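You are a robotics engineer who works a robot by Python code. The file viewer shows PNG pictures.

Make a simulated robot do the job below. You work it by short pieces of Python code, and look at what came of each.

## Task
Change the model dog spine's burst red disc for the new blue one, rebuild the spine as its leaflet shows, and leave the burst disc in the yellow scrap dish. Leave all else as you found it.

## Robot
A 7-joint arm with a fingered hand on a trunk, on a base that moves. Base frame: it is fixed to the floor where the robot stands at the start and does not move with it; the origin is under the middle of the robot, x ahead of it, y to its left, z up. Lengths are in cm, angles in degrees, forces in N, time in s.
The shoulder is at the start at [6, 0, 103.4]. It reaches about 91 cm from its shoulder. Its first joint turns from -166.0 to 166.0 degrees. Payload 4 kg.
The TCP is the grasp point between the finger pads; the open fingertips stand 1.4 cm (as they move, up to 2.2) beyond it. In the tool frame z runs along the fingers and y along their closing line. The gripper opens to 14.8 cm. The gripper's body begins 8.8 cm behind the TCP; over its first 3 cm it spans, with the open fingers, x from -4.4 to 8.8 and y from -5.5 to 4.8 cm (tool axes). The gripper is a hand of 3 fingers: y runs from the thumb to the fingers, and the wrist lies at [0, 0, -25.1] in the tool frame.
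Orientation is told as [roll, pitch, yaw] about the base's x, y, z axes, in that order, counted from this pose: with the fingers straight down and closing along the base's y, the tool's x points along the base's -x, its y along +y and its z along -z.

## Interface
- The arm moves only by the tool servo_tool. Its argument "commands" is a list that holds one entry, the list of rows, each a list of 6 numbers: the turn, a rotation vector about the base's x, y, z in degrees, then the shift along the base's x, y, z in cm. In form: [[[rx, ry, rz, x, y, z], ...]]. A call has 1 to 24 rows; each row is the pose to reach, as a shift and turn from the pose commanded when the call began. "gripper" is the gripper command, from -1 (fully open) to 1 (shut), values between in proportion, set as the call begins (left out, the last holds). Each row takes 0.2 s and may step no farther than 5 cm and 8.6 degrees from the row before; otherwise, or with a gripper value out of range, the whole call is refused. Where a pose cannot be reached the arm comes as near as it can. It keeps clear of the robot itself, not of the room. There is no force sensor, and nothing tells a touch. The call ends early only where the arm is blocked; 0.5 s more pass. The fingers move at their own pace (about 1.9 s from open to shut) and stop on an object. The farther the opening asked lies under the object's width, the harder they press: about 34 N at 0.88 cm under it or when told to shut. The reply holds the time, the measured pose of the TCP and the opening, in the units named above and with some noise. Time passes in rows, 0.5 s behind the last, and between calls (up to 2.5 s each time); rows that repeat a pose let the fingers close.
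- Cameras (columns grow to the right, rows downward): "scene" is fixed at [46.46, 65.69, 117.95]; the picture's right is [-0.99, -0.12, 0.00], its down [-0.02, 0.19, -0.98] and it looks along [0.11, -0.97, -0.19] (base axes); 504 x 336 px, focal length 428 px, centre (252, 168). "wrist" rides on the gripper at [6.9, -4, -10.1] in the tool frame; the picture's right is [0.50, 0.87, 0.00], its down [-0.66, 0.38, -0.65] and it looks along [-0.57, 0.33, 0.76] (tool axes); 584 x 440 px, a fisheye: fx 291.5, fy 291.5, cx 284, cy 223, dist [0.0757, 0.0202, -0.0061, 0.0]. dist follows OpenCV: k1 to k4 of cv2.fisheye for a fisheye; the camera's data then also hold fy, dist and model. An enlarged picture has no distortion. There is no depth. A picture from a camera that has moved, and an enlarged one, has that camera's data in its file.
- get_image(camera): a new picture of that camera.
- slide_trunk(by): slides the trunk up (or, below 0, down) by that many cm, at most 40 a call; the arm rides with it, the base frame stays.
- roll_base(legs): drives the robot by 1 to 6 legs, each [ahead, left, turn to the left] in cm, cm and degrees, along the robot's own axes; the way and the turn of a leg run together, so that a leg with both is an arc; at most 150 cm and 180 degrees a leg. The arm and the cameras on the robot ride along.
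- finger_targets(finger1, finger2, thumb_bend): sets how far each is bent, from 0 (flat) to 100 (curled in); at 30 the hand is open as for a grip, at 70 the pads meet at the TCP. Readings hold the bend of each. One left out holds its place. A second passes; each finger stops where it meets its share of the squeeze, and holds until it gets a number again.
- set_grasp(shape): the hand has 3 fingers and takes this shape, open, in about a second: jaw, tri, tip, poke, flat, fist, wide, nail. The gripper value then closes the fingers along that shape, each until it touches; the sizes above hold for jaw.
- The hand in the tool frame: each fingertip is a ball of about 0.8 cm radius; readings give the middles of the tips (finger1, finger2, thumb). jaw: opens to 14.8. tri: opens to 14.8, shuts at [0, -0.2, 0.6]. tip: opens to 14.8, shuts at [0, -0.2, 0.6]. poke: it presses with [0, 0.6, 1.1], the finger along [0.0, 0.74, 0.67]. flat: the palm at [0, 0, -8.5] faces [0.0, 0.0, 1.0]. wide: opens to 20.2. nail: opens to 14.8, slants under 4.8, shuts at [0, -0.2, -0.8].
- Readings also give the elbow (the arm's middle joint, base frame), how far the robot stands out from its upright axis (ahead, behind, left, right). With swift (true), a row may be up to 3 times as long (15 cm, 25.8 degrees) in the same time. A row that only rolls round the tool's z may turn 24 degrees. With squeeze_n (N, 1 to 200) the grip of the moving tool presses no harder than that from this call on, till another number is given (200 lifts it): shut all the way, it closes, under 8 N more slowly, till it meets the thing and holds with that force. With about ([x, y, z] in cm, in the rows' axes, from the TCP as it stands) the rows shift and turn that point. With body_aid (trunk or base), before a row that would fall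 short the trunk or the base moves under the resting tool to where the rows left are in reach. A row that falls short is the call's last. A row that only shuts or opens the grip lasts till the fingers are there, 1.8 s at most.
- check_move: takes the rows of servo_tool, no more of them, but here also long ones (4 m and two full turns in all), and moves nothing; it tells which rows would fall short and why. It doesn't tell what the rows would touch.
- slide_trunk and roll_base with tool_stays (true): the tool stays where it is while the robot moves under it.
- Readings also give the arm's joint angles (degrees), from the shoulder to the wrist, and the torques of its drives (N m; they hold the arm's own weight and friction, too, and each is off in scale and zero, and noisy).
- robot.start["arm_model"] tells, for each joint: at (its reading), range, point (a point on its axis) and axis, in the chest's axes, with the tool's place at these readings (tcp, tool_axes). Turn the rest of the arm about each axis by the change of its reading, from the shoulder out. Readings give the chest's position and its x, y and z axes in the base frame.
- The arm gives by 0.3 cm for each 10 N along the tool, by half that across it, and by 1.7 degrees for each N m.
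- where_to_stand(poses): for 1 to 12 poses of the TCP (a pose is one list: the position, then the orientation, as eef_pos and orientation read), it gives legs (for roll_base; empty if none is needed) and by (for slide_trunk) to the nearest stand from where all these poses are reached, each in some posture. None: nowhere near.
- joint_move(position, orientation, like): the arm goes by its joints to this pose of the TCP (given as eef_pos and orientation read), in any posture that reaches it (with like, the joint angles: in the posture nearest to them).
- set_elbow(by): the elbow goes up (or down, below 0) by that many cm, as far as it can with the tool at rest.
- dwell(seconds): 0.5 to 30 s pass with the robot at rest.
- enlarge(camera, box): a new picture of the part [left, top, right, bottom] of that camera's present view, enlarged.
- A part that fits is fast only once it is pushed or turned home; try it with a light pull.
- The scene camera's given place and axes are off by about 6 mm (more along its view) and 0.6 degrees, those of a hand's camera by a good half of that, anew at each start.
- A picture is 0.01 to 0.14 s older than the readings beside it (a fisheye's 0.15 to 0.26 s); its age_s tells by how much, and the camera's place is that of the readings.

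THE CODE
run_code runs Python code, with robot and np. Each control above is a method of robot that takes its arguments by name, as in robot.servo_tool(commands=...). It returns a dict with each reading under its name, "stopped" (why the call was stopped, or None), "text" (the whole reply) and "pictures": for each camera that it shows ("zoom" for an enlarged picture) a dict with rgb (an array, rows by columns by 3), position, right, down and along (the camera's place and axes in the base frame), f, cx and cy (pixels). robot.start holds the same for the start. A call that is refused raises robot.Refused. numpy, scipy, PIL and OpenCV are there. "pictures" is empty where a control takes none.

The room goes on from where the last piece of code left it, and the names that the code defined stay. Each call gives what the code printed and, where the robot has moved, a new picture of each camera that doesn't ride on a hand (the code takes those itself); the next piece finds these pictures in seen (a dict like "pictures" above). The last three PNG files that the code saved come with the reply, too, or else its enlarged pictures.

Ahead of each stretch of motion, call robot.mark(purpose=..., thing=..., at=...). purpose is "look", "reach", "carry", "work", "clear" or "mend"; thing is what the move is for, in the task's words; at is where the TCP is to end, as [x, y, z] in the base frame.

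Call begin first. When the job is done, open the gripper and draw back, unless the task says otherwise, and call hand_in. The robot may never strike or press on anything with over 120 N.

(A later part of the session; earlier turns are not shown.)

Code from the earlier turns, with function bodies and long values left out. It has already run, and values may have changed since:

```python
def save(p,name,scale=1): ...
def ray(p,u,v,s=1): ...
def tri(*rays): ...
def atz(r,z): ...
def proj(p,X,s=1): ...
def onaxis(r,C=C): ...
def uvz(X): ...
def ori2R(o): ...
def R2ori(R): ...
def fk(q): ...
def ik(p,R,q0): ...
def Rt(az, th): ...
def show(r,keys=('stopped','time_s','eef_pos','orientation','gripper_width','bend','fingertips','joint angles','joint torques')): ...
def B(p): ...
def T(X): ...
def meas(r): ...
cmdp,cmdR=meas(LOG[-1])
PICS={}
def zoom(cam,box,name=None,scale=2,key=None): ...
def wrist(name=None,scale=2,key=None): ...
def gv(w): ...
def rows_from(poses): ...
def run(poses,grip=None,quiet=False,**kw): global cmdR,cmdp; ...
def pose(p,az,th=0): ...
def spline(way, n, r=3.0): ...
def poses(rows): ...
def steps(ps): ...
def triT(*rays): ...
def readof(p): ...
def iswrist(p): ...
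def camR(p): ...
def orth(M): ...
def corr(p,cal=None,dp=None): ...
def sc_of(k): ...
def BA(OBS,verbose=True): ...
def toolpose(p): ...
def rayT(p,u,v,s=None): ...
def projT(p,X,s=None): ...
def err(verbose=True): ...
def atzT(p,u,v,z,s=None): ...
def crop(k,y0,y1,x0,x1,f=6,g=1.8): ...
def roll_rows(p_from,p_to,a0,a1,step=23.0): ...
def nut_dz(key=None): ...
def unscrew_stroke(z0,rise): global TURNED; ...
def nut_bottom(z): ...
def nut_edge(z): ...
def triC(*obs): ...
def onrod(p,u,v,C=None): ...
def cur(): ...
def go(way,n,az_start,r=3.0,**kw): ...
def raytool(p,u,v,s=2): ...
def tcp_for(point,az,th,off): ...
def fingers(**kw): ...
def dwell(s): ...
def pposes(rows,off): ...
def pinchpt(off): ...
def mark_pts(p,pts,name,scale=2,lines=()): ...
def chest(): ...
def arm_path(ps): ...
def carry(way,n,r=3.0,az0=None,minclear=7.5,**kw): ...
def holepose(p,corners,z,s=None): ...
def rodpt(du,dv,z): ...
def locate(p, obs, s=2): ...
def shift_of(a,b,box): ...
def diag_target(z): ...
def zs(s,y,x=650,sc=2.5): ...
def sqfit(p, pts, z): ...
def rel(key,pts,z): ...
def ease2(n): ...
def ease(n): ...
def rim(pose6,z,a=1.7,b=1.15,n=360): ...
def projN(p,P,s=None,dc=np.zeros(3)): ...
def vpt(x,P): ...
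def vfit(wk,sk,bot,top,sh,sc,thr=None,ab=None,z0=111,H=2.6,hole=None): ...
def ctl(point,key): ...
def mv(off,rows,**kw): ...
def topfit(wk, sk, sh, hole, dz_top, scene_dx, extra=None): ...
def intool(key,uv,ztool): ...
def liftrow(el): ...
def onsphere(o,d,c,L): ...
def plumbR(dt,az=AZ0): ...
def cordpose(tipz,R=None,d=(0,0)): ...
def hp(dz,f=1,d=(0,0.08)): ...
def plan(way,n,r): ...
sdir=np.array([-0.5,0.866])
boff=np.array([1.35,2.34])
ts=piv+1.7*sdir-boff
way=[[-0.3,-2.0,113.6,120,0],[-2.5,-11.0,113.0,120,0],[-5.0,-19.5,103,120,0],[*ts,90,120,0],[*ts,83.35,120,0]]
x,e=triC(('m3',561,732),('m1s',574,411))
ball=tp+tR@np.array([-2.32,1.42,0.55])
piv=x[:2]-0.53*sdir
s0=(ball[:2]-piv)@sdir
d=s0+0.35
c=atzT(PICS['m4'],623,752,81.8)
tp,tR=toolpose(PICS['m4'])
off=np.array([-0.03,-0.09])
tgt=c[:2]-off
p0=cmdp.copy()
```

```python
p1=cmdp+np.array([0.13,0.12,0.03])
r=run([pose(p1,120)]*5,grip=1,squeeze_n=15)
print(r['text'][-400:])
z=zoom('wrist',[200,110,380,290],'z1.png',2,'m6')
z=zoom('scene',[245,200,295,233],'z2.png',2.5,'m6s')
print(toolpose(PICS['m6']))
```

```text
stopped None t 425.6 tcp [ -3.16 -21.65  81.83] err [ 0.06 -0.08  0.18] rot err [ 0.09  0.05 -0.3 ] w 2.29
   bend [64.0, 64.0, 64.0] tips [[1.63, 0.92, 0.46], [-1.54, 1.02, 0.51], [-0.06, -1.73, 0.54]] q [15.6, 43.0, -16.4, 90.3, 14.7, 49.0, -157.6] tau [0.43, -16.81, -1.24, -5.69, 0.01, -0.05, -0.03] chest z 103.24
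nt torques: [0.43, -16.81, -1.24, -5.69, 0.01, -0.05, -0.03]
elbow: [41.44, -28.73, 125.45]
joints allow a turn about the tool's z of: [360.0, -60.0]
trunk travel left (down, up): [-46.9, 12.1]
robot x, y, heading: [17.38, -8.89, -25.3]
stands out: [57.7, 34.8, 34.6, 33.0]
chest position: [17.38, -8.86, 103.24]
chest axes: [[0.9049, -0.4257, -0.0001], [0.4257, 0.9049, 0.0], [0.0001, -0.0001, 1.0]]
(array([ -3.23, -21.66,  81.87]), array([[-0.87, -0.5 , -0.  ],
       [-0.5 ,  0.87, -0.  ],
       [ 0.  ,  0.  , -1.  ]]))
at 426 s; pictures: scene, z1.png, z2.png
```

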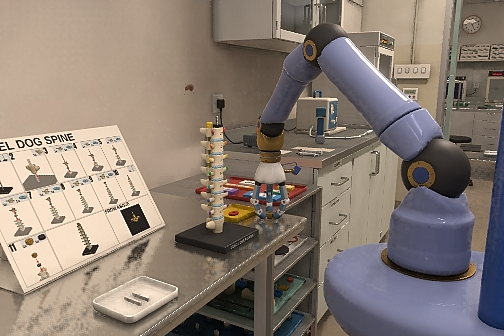

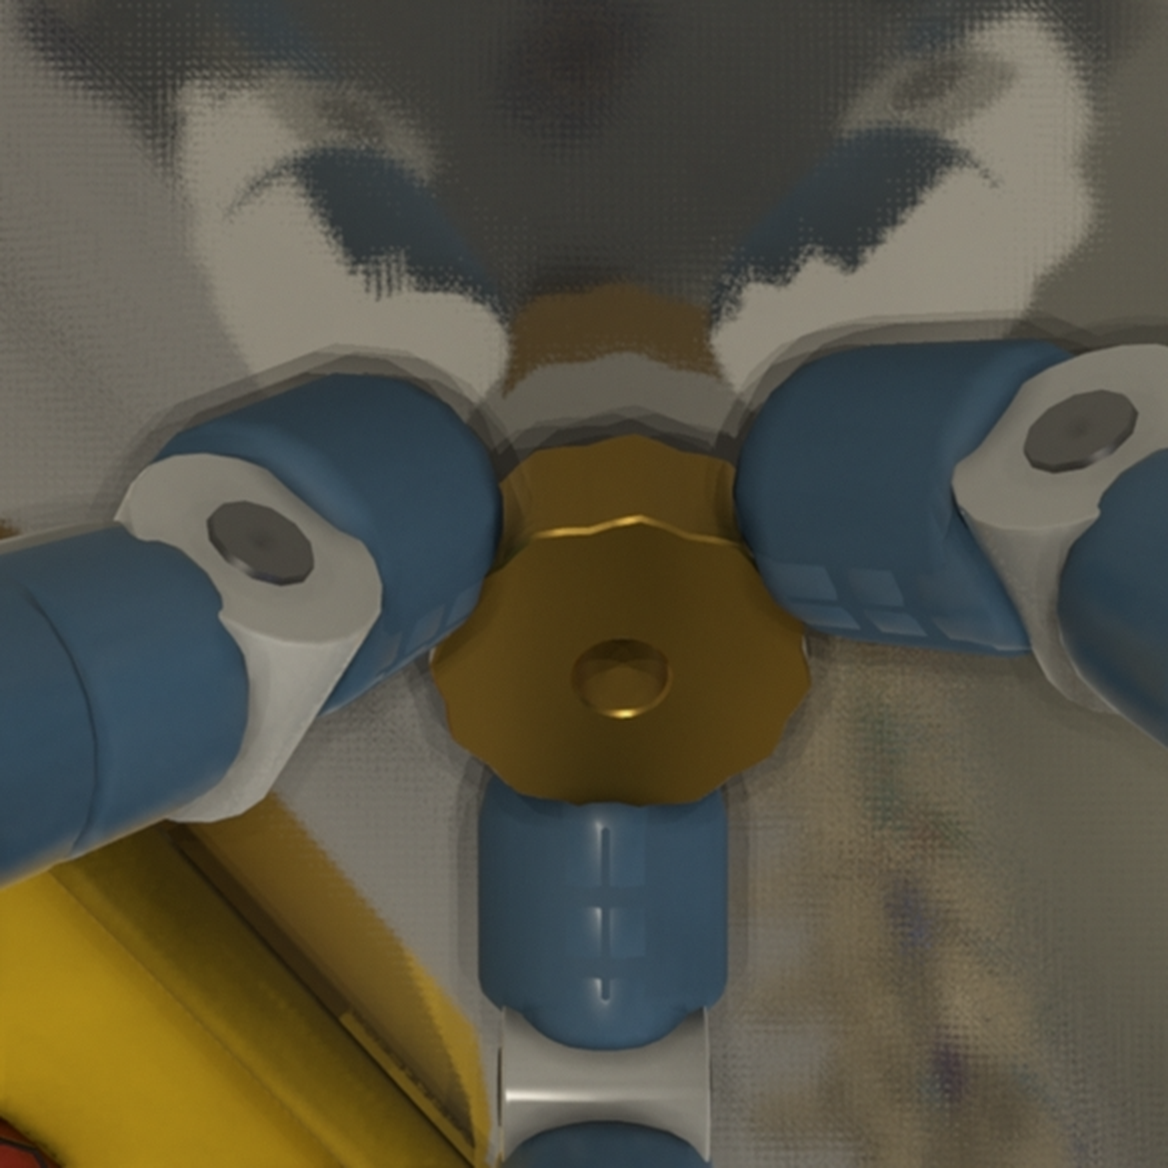

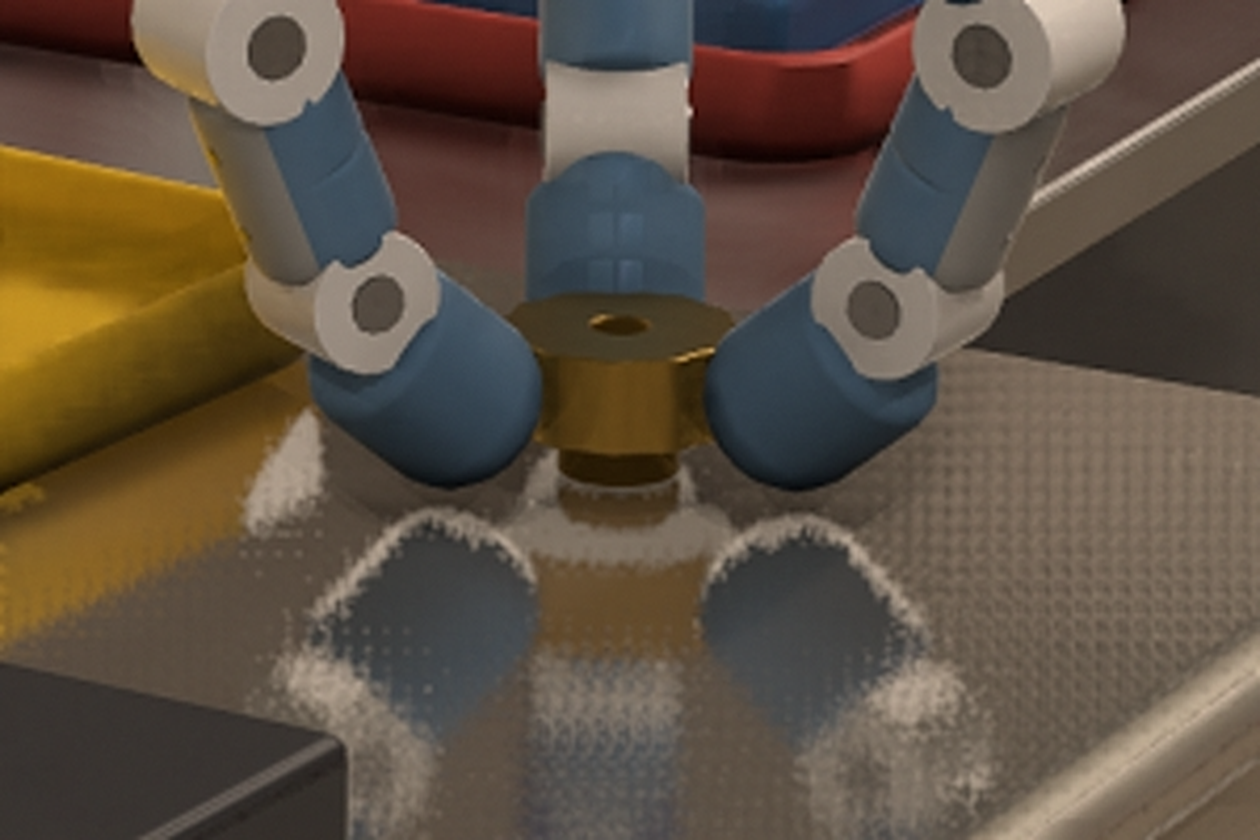

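```python
robot.mark(purpose='carry',thing='brass nut',at=[float(x) for x in B(np.array([-0.05,-0.75,110.6]))])
p0=cmdp.copy()
r=run([pose(p0+[0,0,2.0*s],120) for s in ease(6)])
z=zoom('wrist',[200,110,380,290],'z1.png',2,'m7')
z=zoom('scene',[245,195,295,228],'z2.png',2.5,'m7s')
print(toolpose(PICS['m7']))
```

```text
stopped None t 427.1 tcp [ -3.24 -21.57  83.73] err [-0.02  0.01  0.08] rot err [ 0.09  0.05 -0.3 ] w 2.27
   bend [64.0, 64.0, 64.0] tips [[1.75, 0.96, 0.47], [-1.54, 1.02, 0.51], [-0.06, -1.73, 0.54]] q [15.4, 41.0, -16.7, 89.8, 13.9, 51.3, -157.0] tau [0.62, -16.76, -1.17, -5.66, 0.0, 0.0, -0.04] chest z 103.24
(array([ -3.15, -21.77,  83.84]), array([[-0.87, -0.5 , -0.  ],
       [-0.5 ,  0.87, -0.  ],
       [ 0.  ,  0.  , -1.  ]]))
at 427 s; pictures: scene, z1.png, z2.png
```

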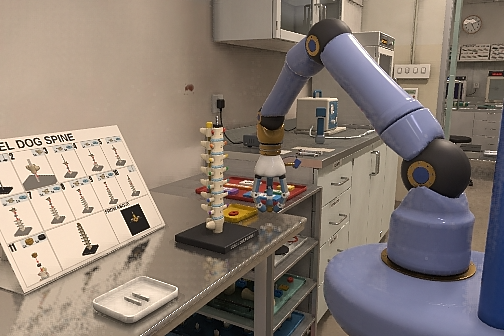

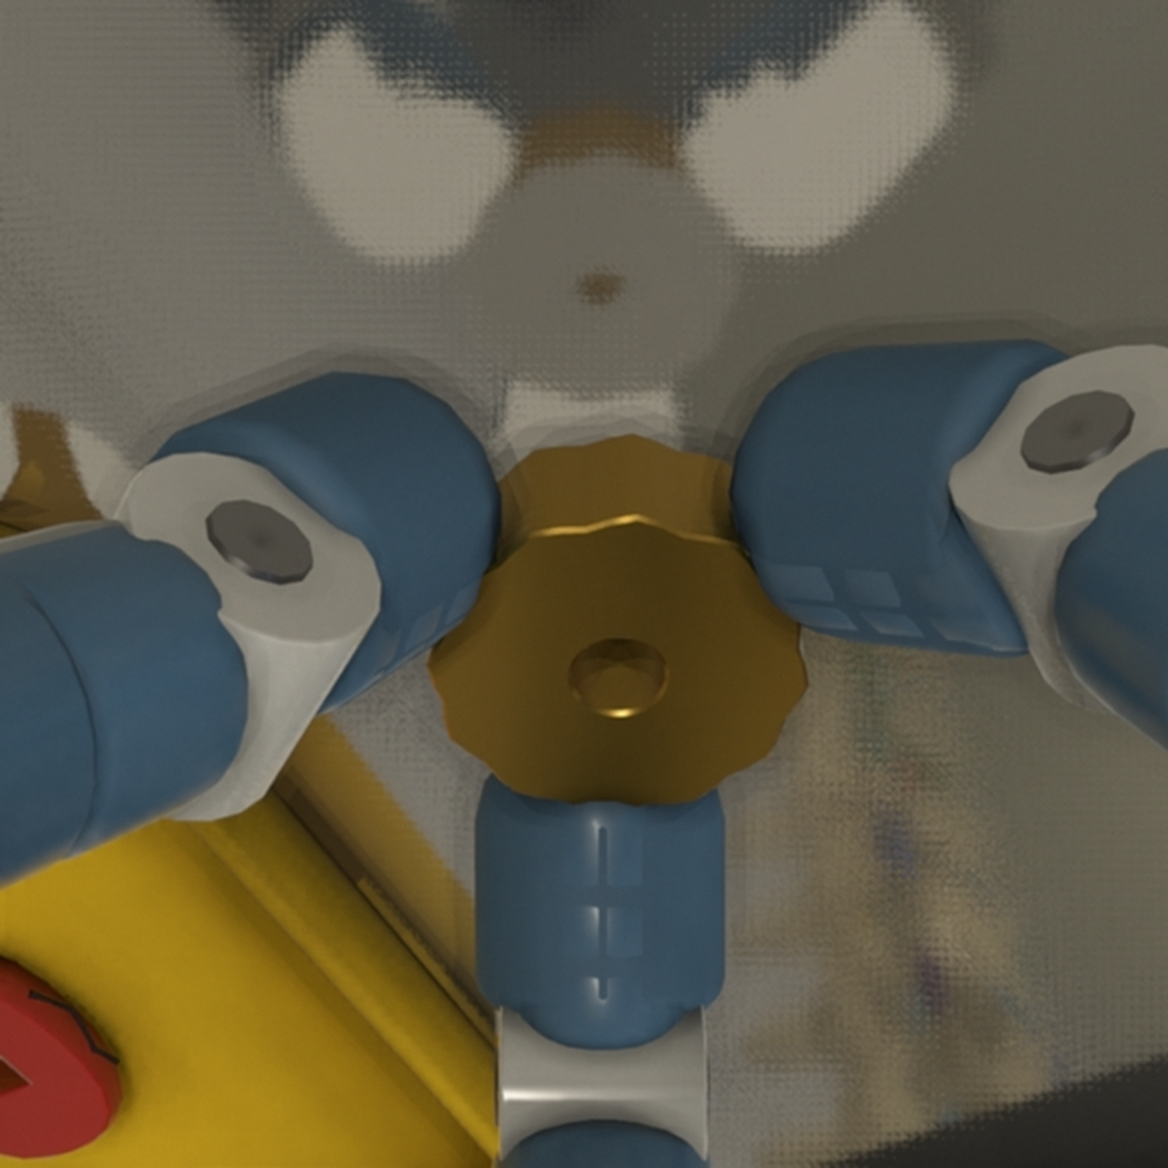

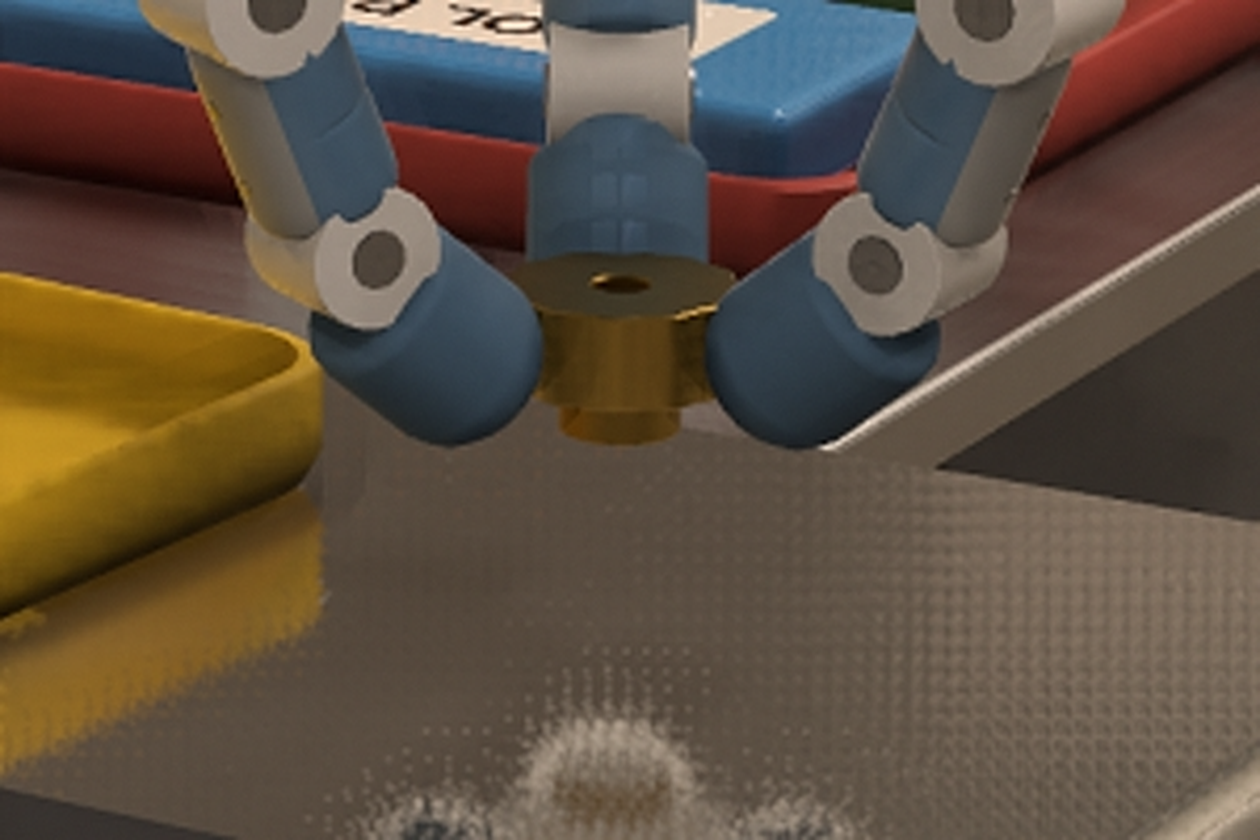

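```python
print(intool('m7',(618,677),0.0))
way=[[-3.2,-21.0,89,120,0],[-3.0,-16.5,104,120,0],[-1.7,-9.5,113.4,120,0],[-0.1,-0.83,113.6,120,0],[-0.1,-0.83,112.3,120,0]]
r=carry(way,24,r=[3,5,4,1.0],minclear=3)
z=zoom('scene',[197,94,239,122],'z2.png',2.5,'n4s')
z=zoom('wrist',[215,110,375,270],'z1.png',2,'n4')
print(toolpose(PICS['n4']))
```

```text
[0.09 0.08 0.  ]
steps (np.float64(2.22), np.float64(0.0)) clear 10.9 q end [  -7.   24.  -16.   64.    6.   92. -128.] every row is in reach
stopped None t 432.1 tcp [ -0.16  -0.97 112.55] err [-0.06 -0.14  0.25] rot err [ 0.04  0.14 -0.3 ] w 2.32
   bend [64.0, 64.0, 64.0] tips [[1.75, 0.96, 0.47], [-1.67, 0.98, 0.48], [-0.06, -1.73, 0.54]] q [-5.5, 23.9, -13.7, 64.5, 5.5, 92.4, -126.9] tau [0.74, -14.42, -0.39, -6.49, 0.0, -0.07, -0.06] chest z 103.22
(array([ -0.11,  -0.99, 112.51]), array([[-0.87, -0.5 , -0.  ],
       [-0.5 ,  0.87, -0.  ],
       [ 0.  ,  0.  , -1.  ]]))
at 432 s; pictures: scene, z2.png, z1.png
```

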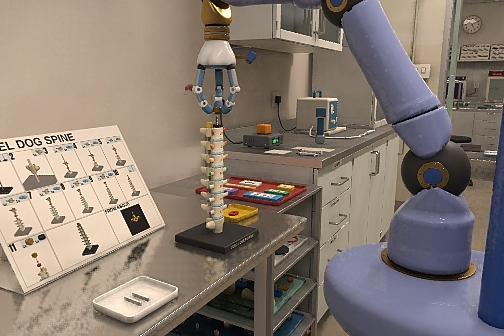

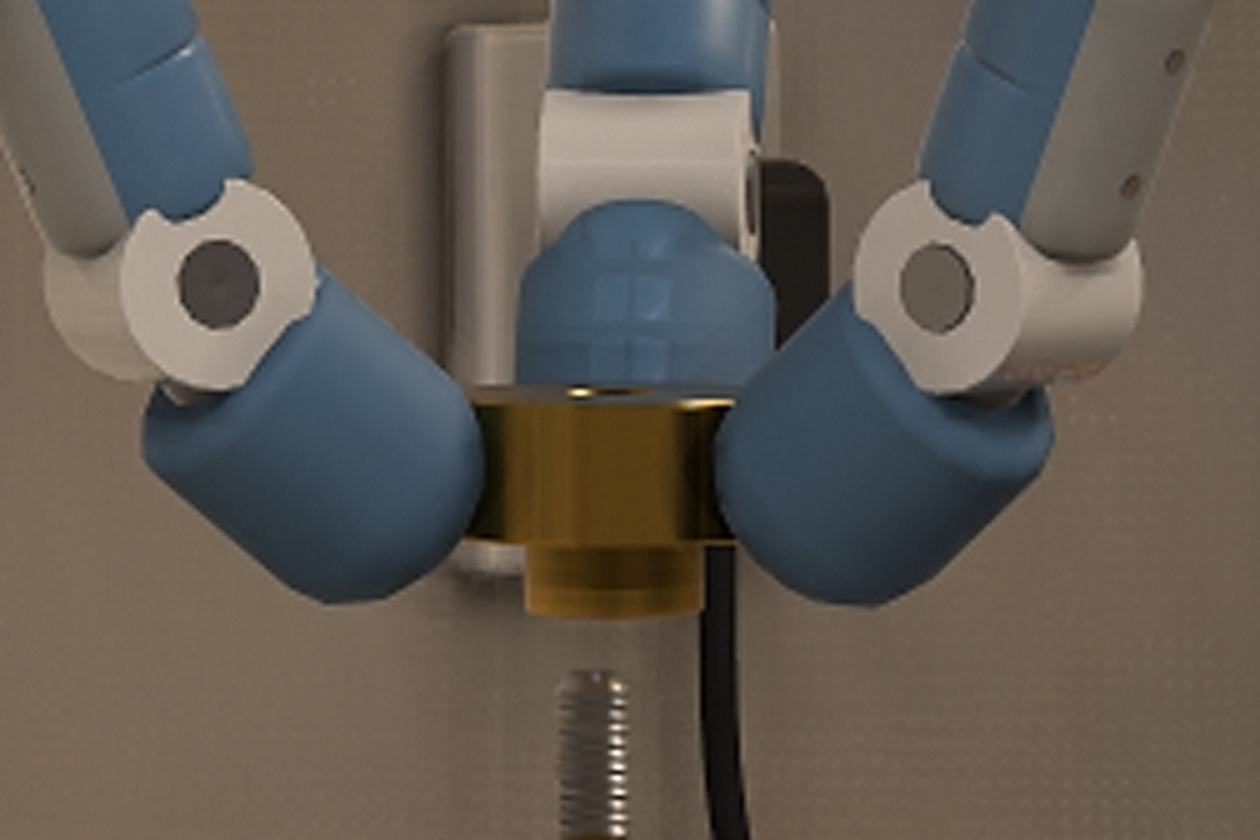

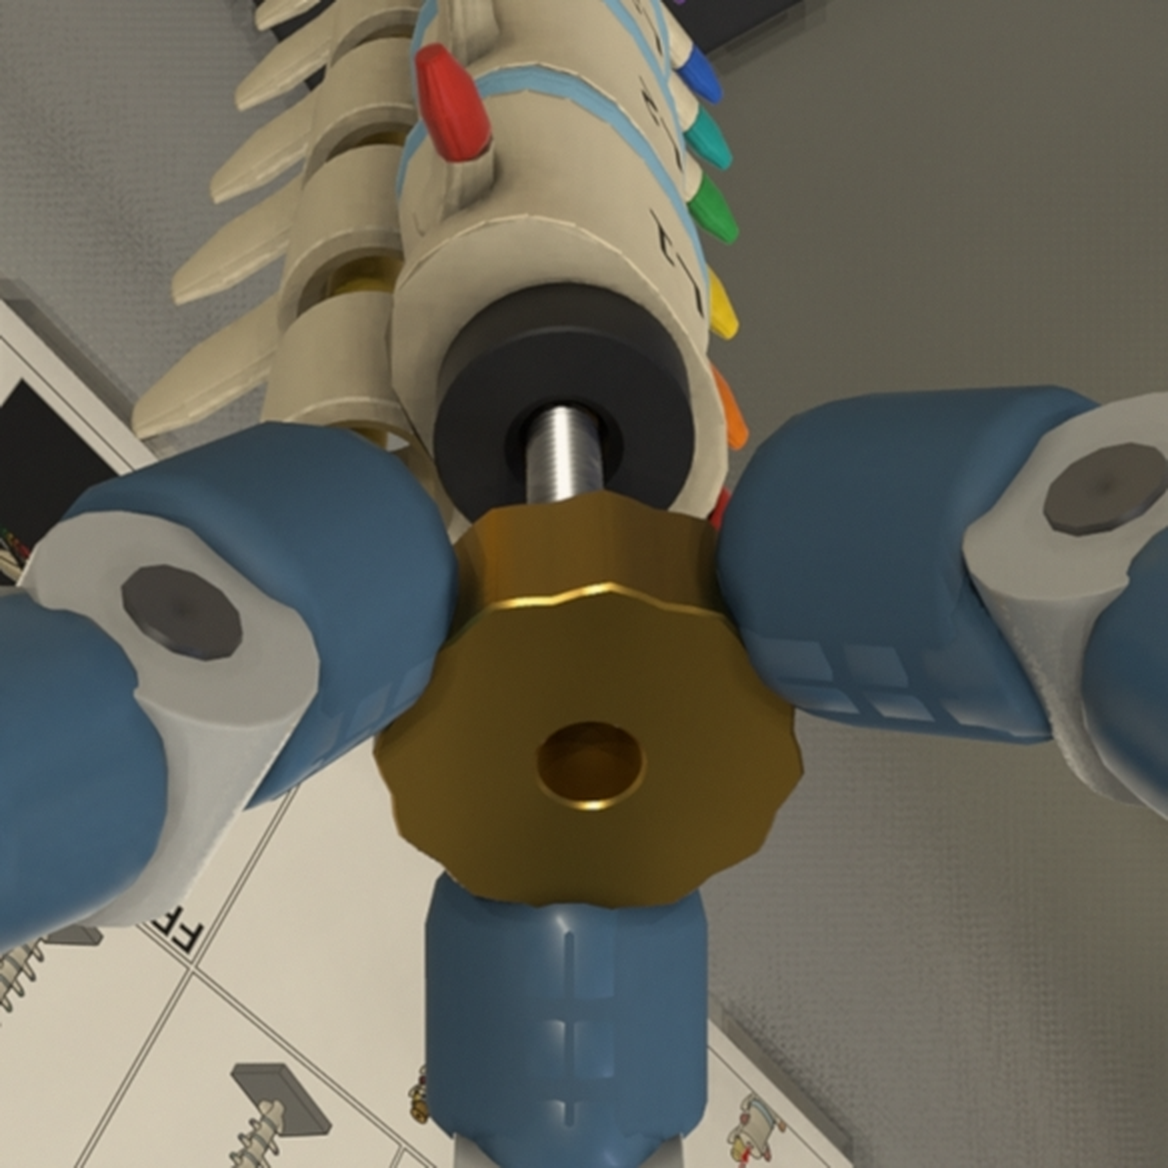

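```python
def lat(key,uv,P):
    o,d=rayT(PICS[key],*uv); n=np.array([-d[1],d[0]]); n/=np.linalg.norm(n); return n,n@(o[:2])
def meet(a,b):
    return np.linalg.solve(np.array([a[0],b[0]]),np.array([a[1],b[1]]))
nutxy=meet(lat('n4s',(615,613),0),lat('n4',(590,765),0)); rodxy=meet(lat('n4s',(593,680),0),lat('n4',(565,470),0)); print(nutxy,rodxy,rodxy-nutxy)
d=rodxy-nutxy; assert np.linalg.norm(d)<0.3
p0=cmdp.copy(); p1=p0+np.r_[d,-0.28]
r=run([pose(p0+(p1-p0)*s,120) for s in (0.6,0.97,1.0)])
z=zoom('scene',[197,94,239,122],'z2.png',2.5,'n5s')
z=zoom('wrist',[215,110,375,270],'z1.png',2,'n5')
print(cmdp,toolpose(PICS['n5'])[0])
```

```text
[-0.24 -0.93] [-0.09 -0.83] [0.15 0.1 ]
stopped None t 433.2 tcp [ -0.06  -0.71 112.12] err [-0.1   0.02  0.1 ] rot err [ 0.09  0.05 -0.3 ] w 2.32
   bend [64.0, 64.0, 64.0] tips [[1.75, 0.96, 0.47], [-1.62, 1.02, 0.48], [-0.06, -1.73, 0.54]] q [-5.6, 24.2, -13.6, 64.7, 5.5, 91.9, -126.7] tau [0.83, -13.86, -0.31, -6.97, 0.05, 0.05, -0.05] chest z 103.22
[  0.05  -0.73 112.02] [ -0.04  -0.91 112.09]
at 433 s; pictures: scene, z2.png, z1.png
```

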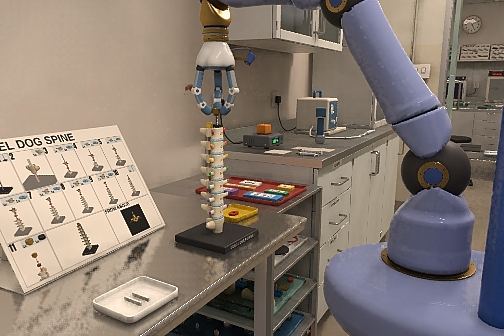

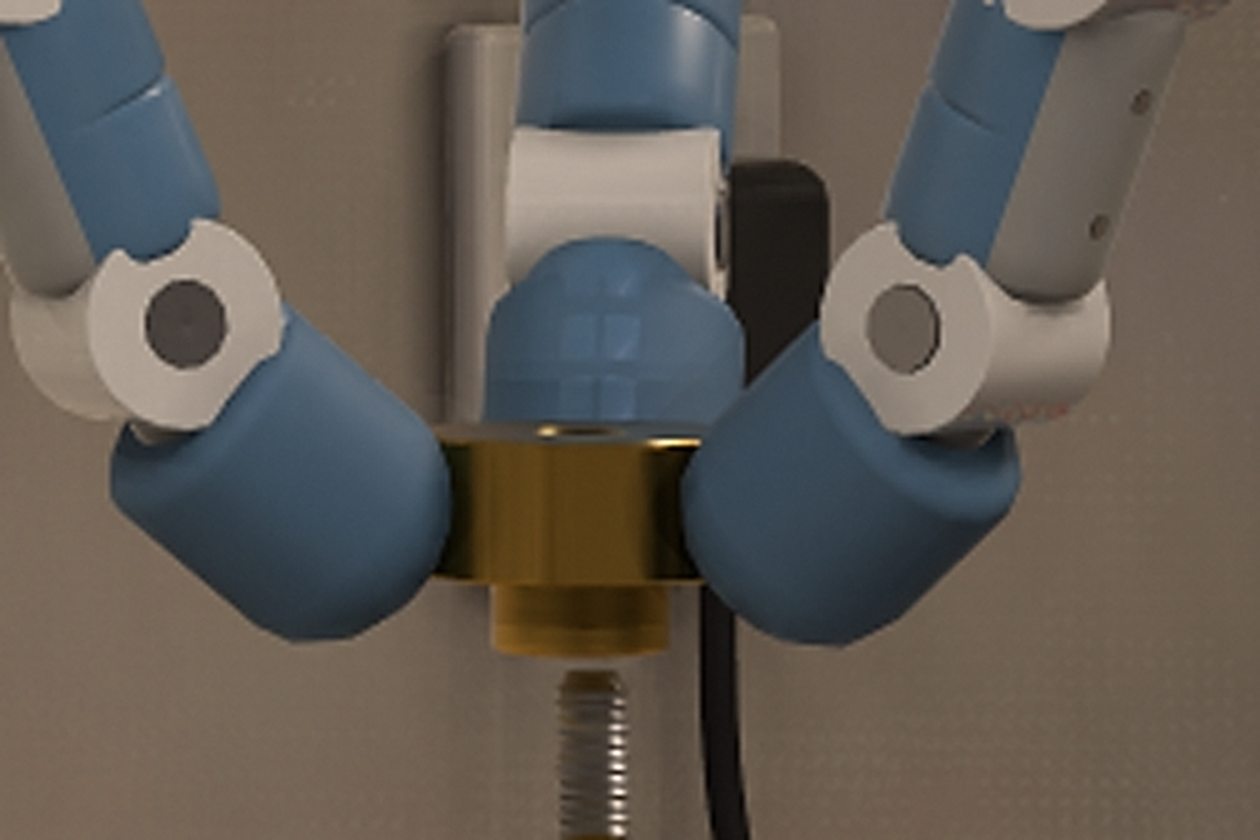

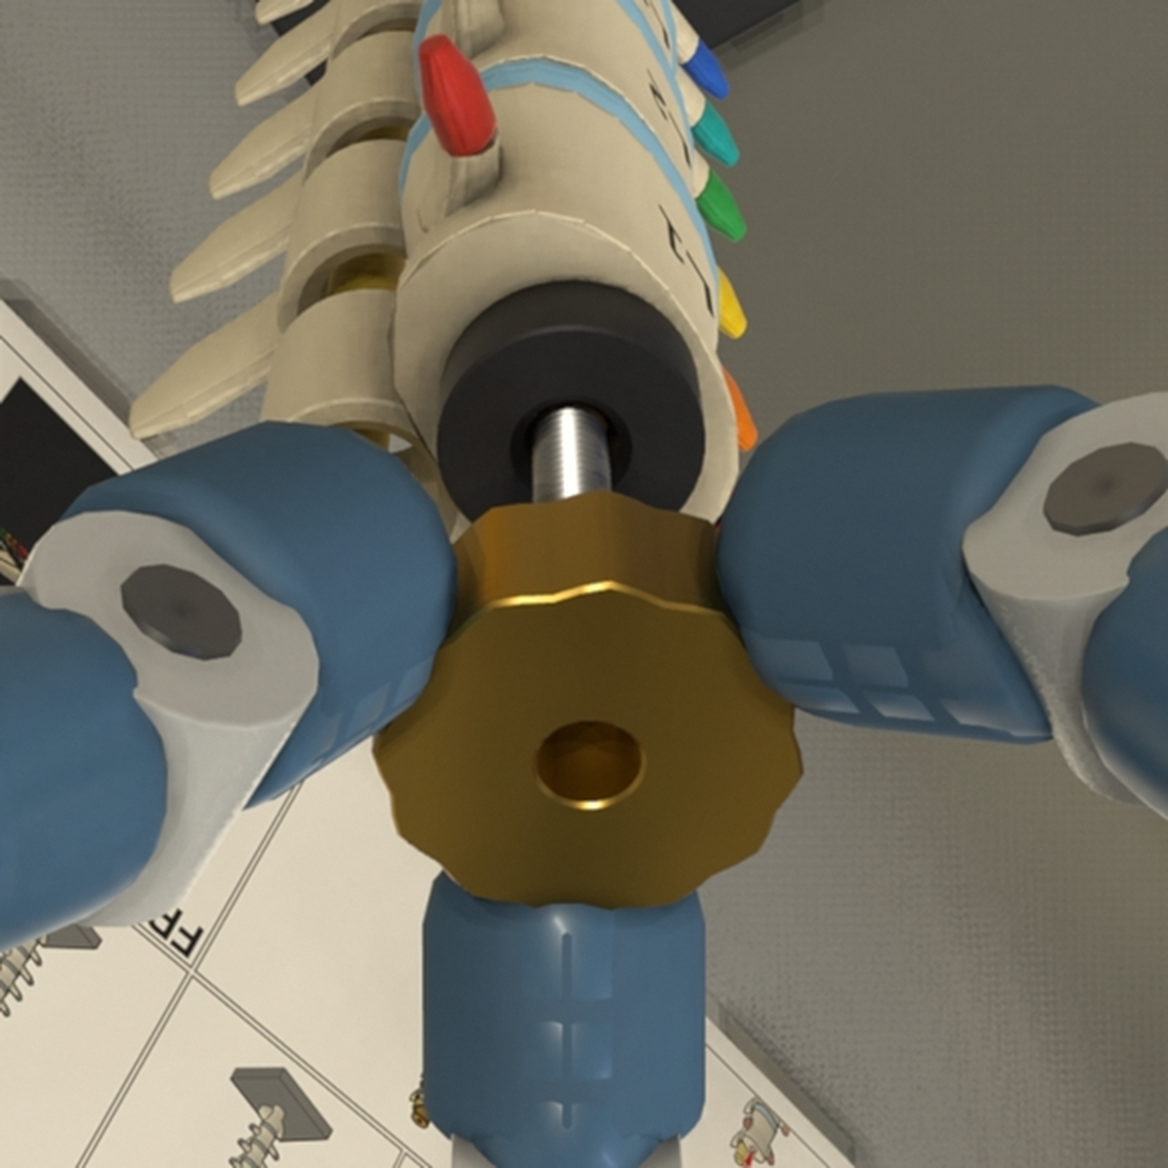

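```python
nutxy=meet(lat('n5s',(581,652),0),lat('n5',(590,765),0)); rodxy=meet(lat('n5s',(593,680),0),lat('n5',(571,470),0)); print(nutxy,rodxy,rodxy-nutxy)
d=0.8*(rodxy-nutxy); assert np.linalg.norm(d)<0.2
p0=cmdp.copy()
ps=[pose(p0+np.r_[d*k,-dz],120) for k,dz in ((0.9,0.04),(1,0.16),(1,0.36),(1,0.6),(1,0.8),(1,0.9))]
r=run(ps)
z=zoom('scene',[197,104,239,132],'z2.png',2.5,'n6s')
z=zoom('wrist',[215,110,375,270],'z1.png',2,'n6')
print(cmdp,toolpose(PICS['n6'])[0])
```

```text
[-0.09 -0.67] [-0.12 -0.79] [-0.03 -0.12]
stopped None t 434.5 tcp [ -0.1   -0.91 111.49] err [-0.12 -0.08  0.37] rot err [ 0.04  0.14 -0.3 ] w 2.37
   bend [64.0, 64.0, 64.0] tips [[1.75, 0.96, 0.47], [-1.62, 1.02, 0.48], [-0.06, -1.73, 0.54]] q [-5.6, 24.0, -13.5, 66.3, 5.5, 90.5, -126.8] tau [0.1, -14.47, -0.29, -6.61, 0.05, -0.16, -0.03] chest z 103.22
[  0.02  -0.82 111.12] [  0.05  -0.98 111.44]
at 435 s; pictures: scene, z2.png, z1.png
```

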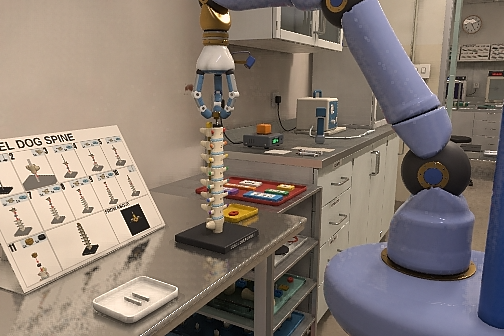

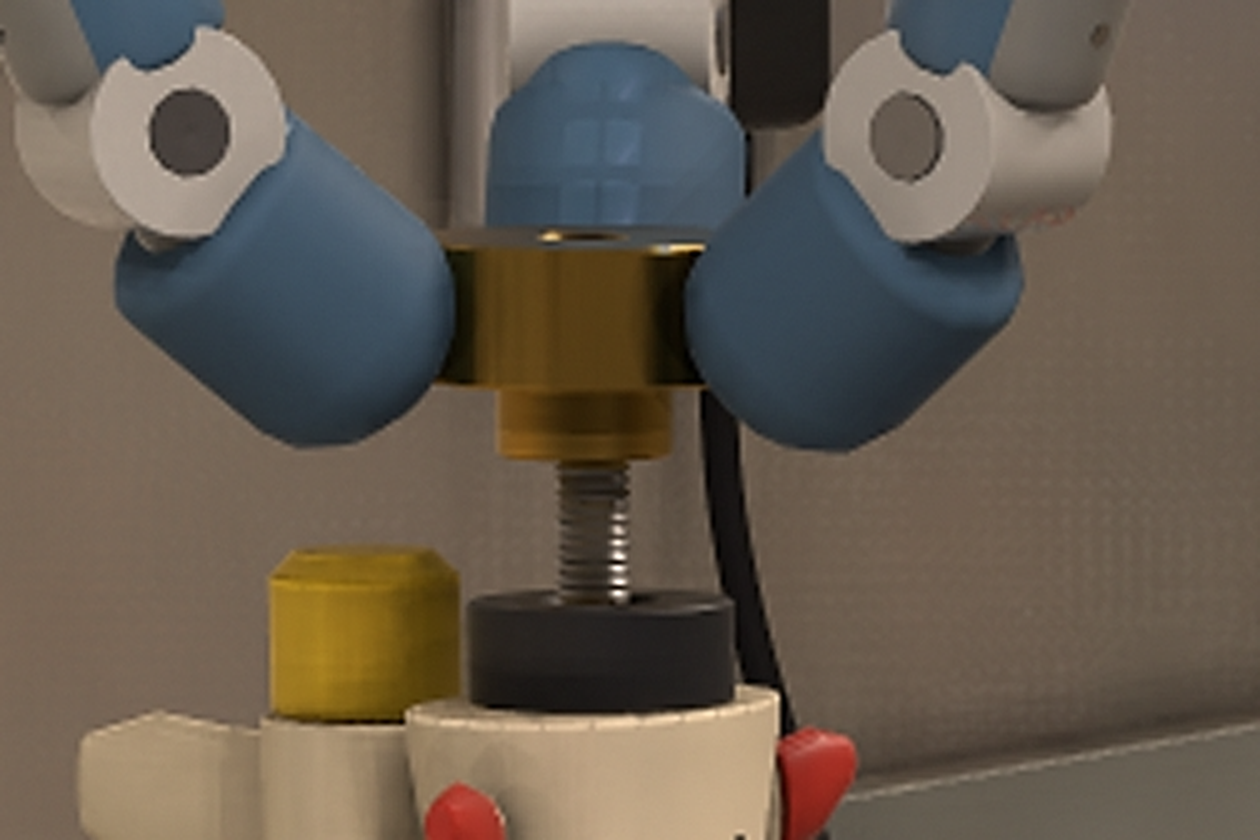

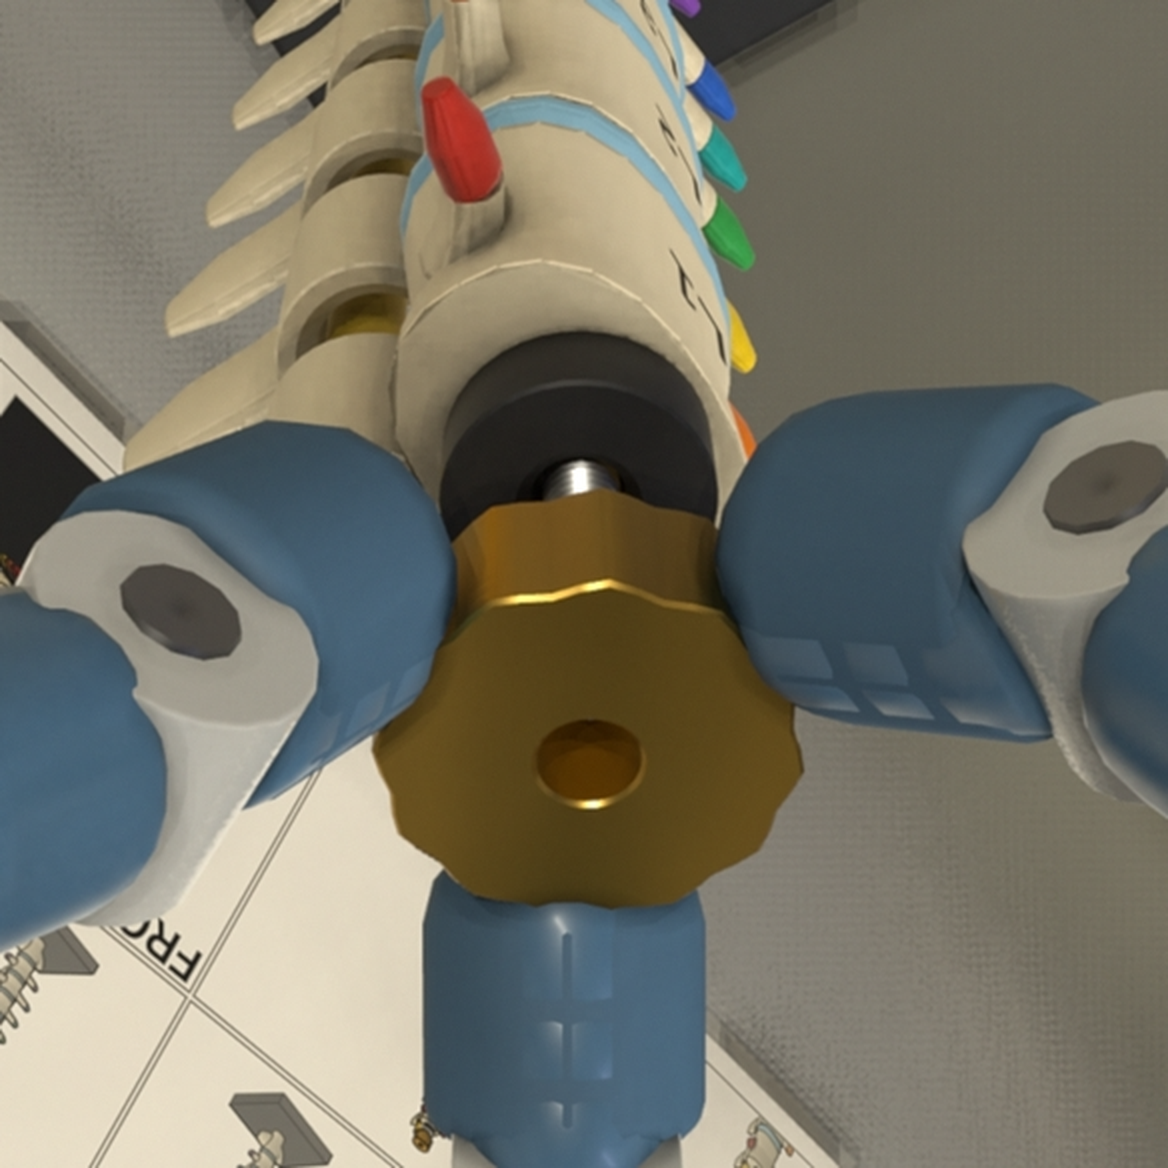

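```python
p0=cmdp.copy()
r=run([pose(p0+np.array([-0.04*k,-0.02*k,-dz]),120) for k,dz in ((0.5,0.2),(1,0.45),(1,0.66),(1,0.76))])
z=zoom('scene',[197,104,239,132],'z2.png',2.5,'n7s')
z=zoom('wrist',[215,110,375,270],'z1.png',2,'n7')
print(cmdp,toolpose(PICS['n7'])[0])
```

```text
stopped None t 435.6 tcp [ -0.05  -0.92 110.7 ] err [-0.03 -0.07  0.34] rot err [ 0.09  0.05 -0.3 ] w 2.34
   bend [64.0, 64.0, 64.0] tips [[1.59, 1.05, 0.48], [-1.66, 0.9, 0.49], [-0.06, -1.73, 0.54]] q [-5.6, 23.7, -13.4, 68.0, 5.4, 89.0, -126.8] tau [0.29, -12.46, -0.11, -5.89, 0.04, -0.13, -0.04] chest z 103.23
[ -0.02  -0.84 110.36] [ -0.04  -0.97 110.75]
at 436 s; pictures: scene, z2.png, z1.png
```

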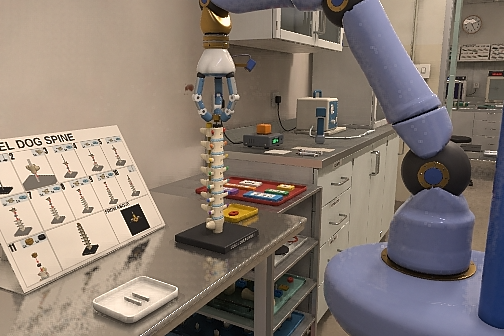

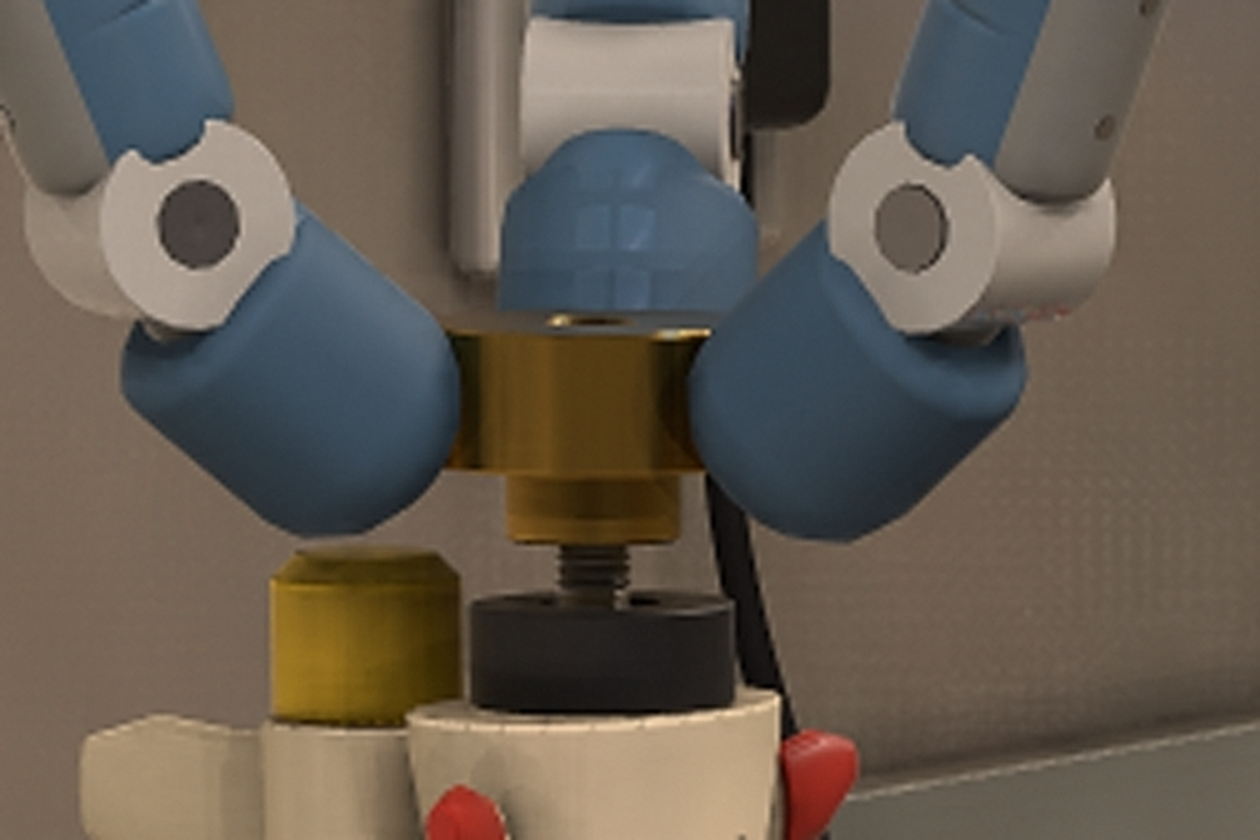

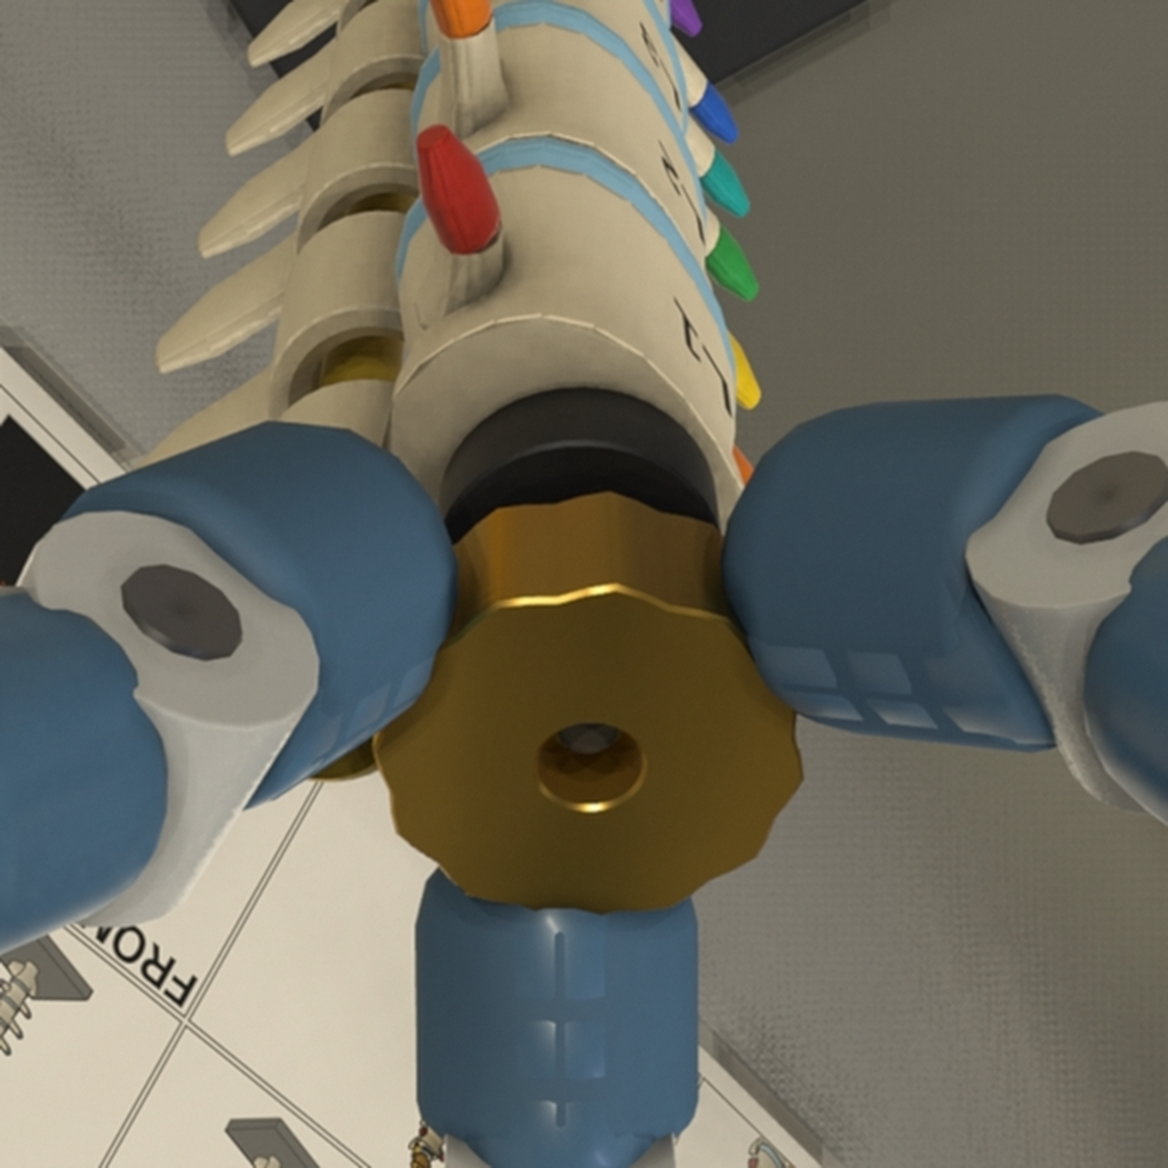

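```python
NUTXY=np.array([-0.03,-0.79])
robot.mark(purpose='work',thing='brass nut',at=[float(x) for x in B(np.r_[NUTXY,110.5])])
def gap(key=None,name='z2.png'):
    return zoom('scene',[197,104,239,132],name,2.5,key)
ps=roll_rows(cmdp.copy(),np.r_[NUTXY,110.32],120,-165)
print(robot.check_move(commands=[rows_from(ps)])['text'][:200])
r=run(ps)
z=gap('s1')
z=zoom('wrist',[215,110,375,270],'z1.png',2,'s1w')
print(cmdp,toolpose(z)[0])
```

```text
would fall short: row 9, 10, 11, 12, 13 (row 9: joint 6, 7 at its end (1 is at the shoulder); short by 0.1 cm and 85.0 degrees; another posture of the arm reaches the last pose; with body_aid the robo
stopped None t 438.7 tcp [ -0.08  -0.76 110.63] err [-0.05  0.03  0.31] rot err [ 0.14  0.24 -0.2 ] w 2.41
   bend [65.0, 64.0, 64.0] tips [[1.57, 0.99, 0.5], [-1.66, 0.9, 0.49], [0.03, -1.87, 0.53]] q [-35.1, 37.2, -69.7, 68.2, 34.9, 95.9, 138.9] tau [1.12, -11.81, -3.46, -4.92, -0.13, -0.45, 0.03] chest z 103.22
[ -0.03  -0.79 110.32] [ -0.09  -0.75 110.57]
at 439 s; pictures: scene, z2.png, z1.png
```

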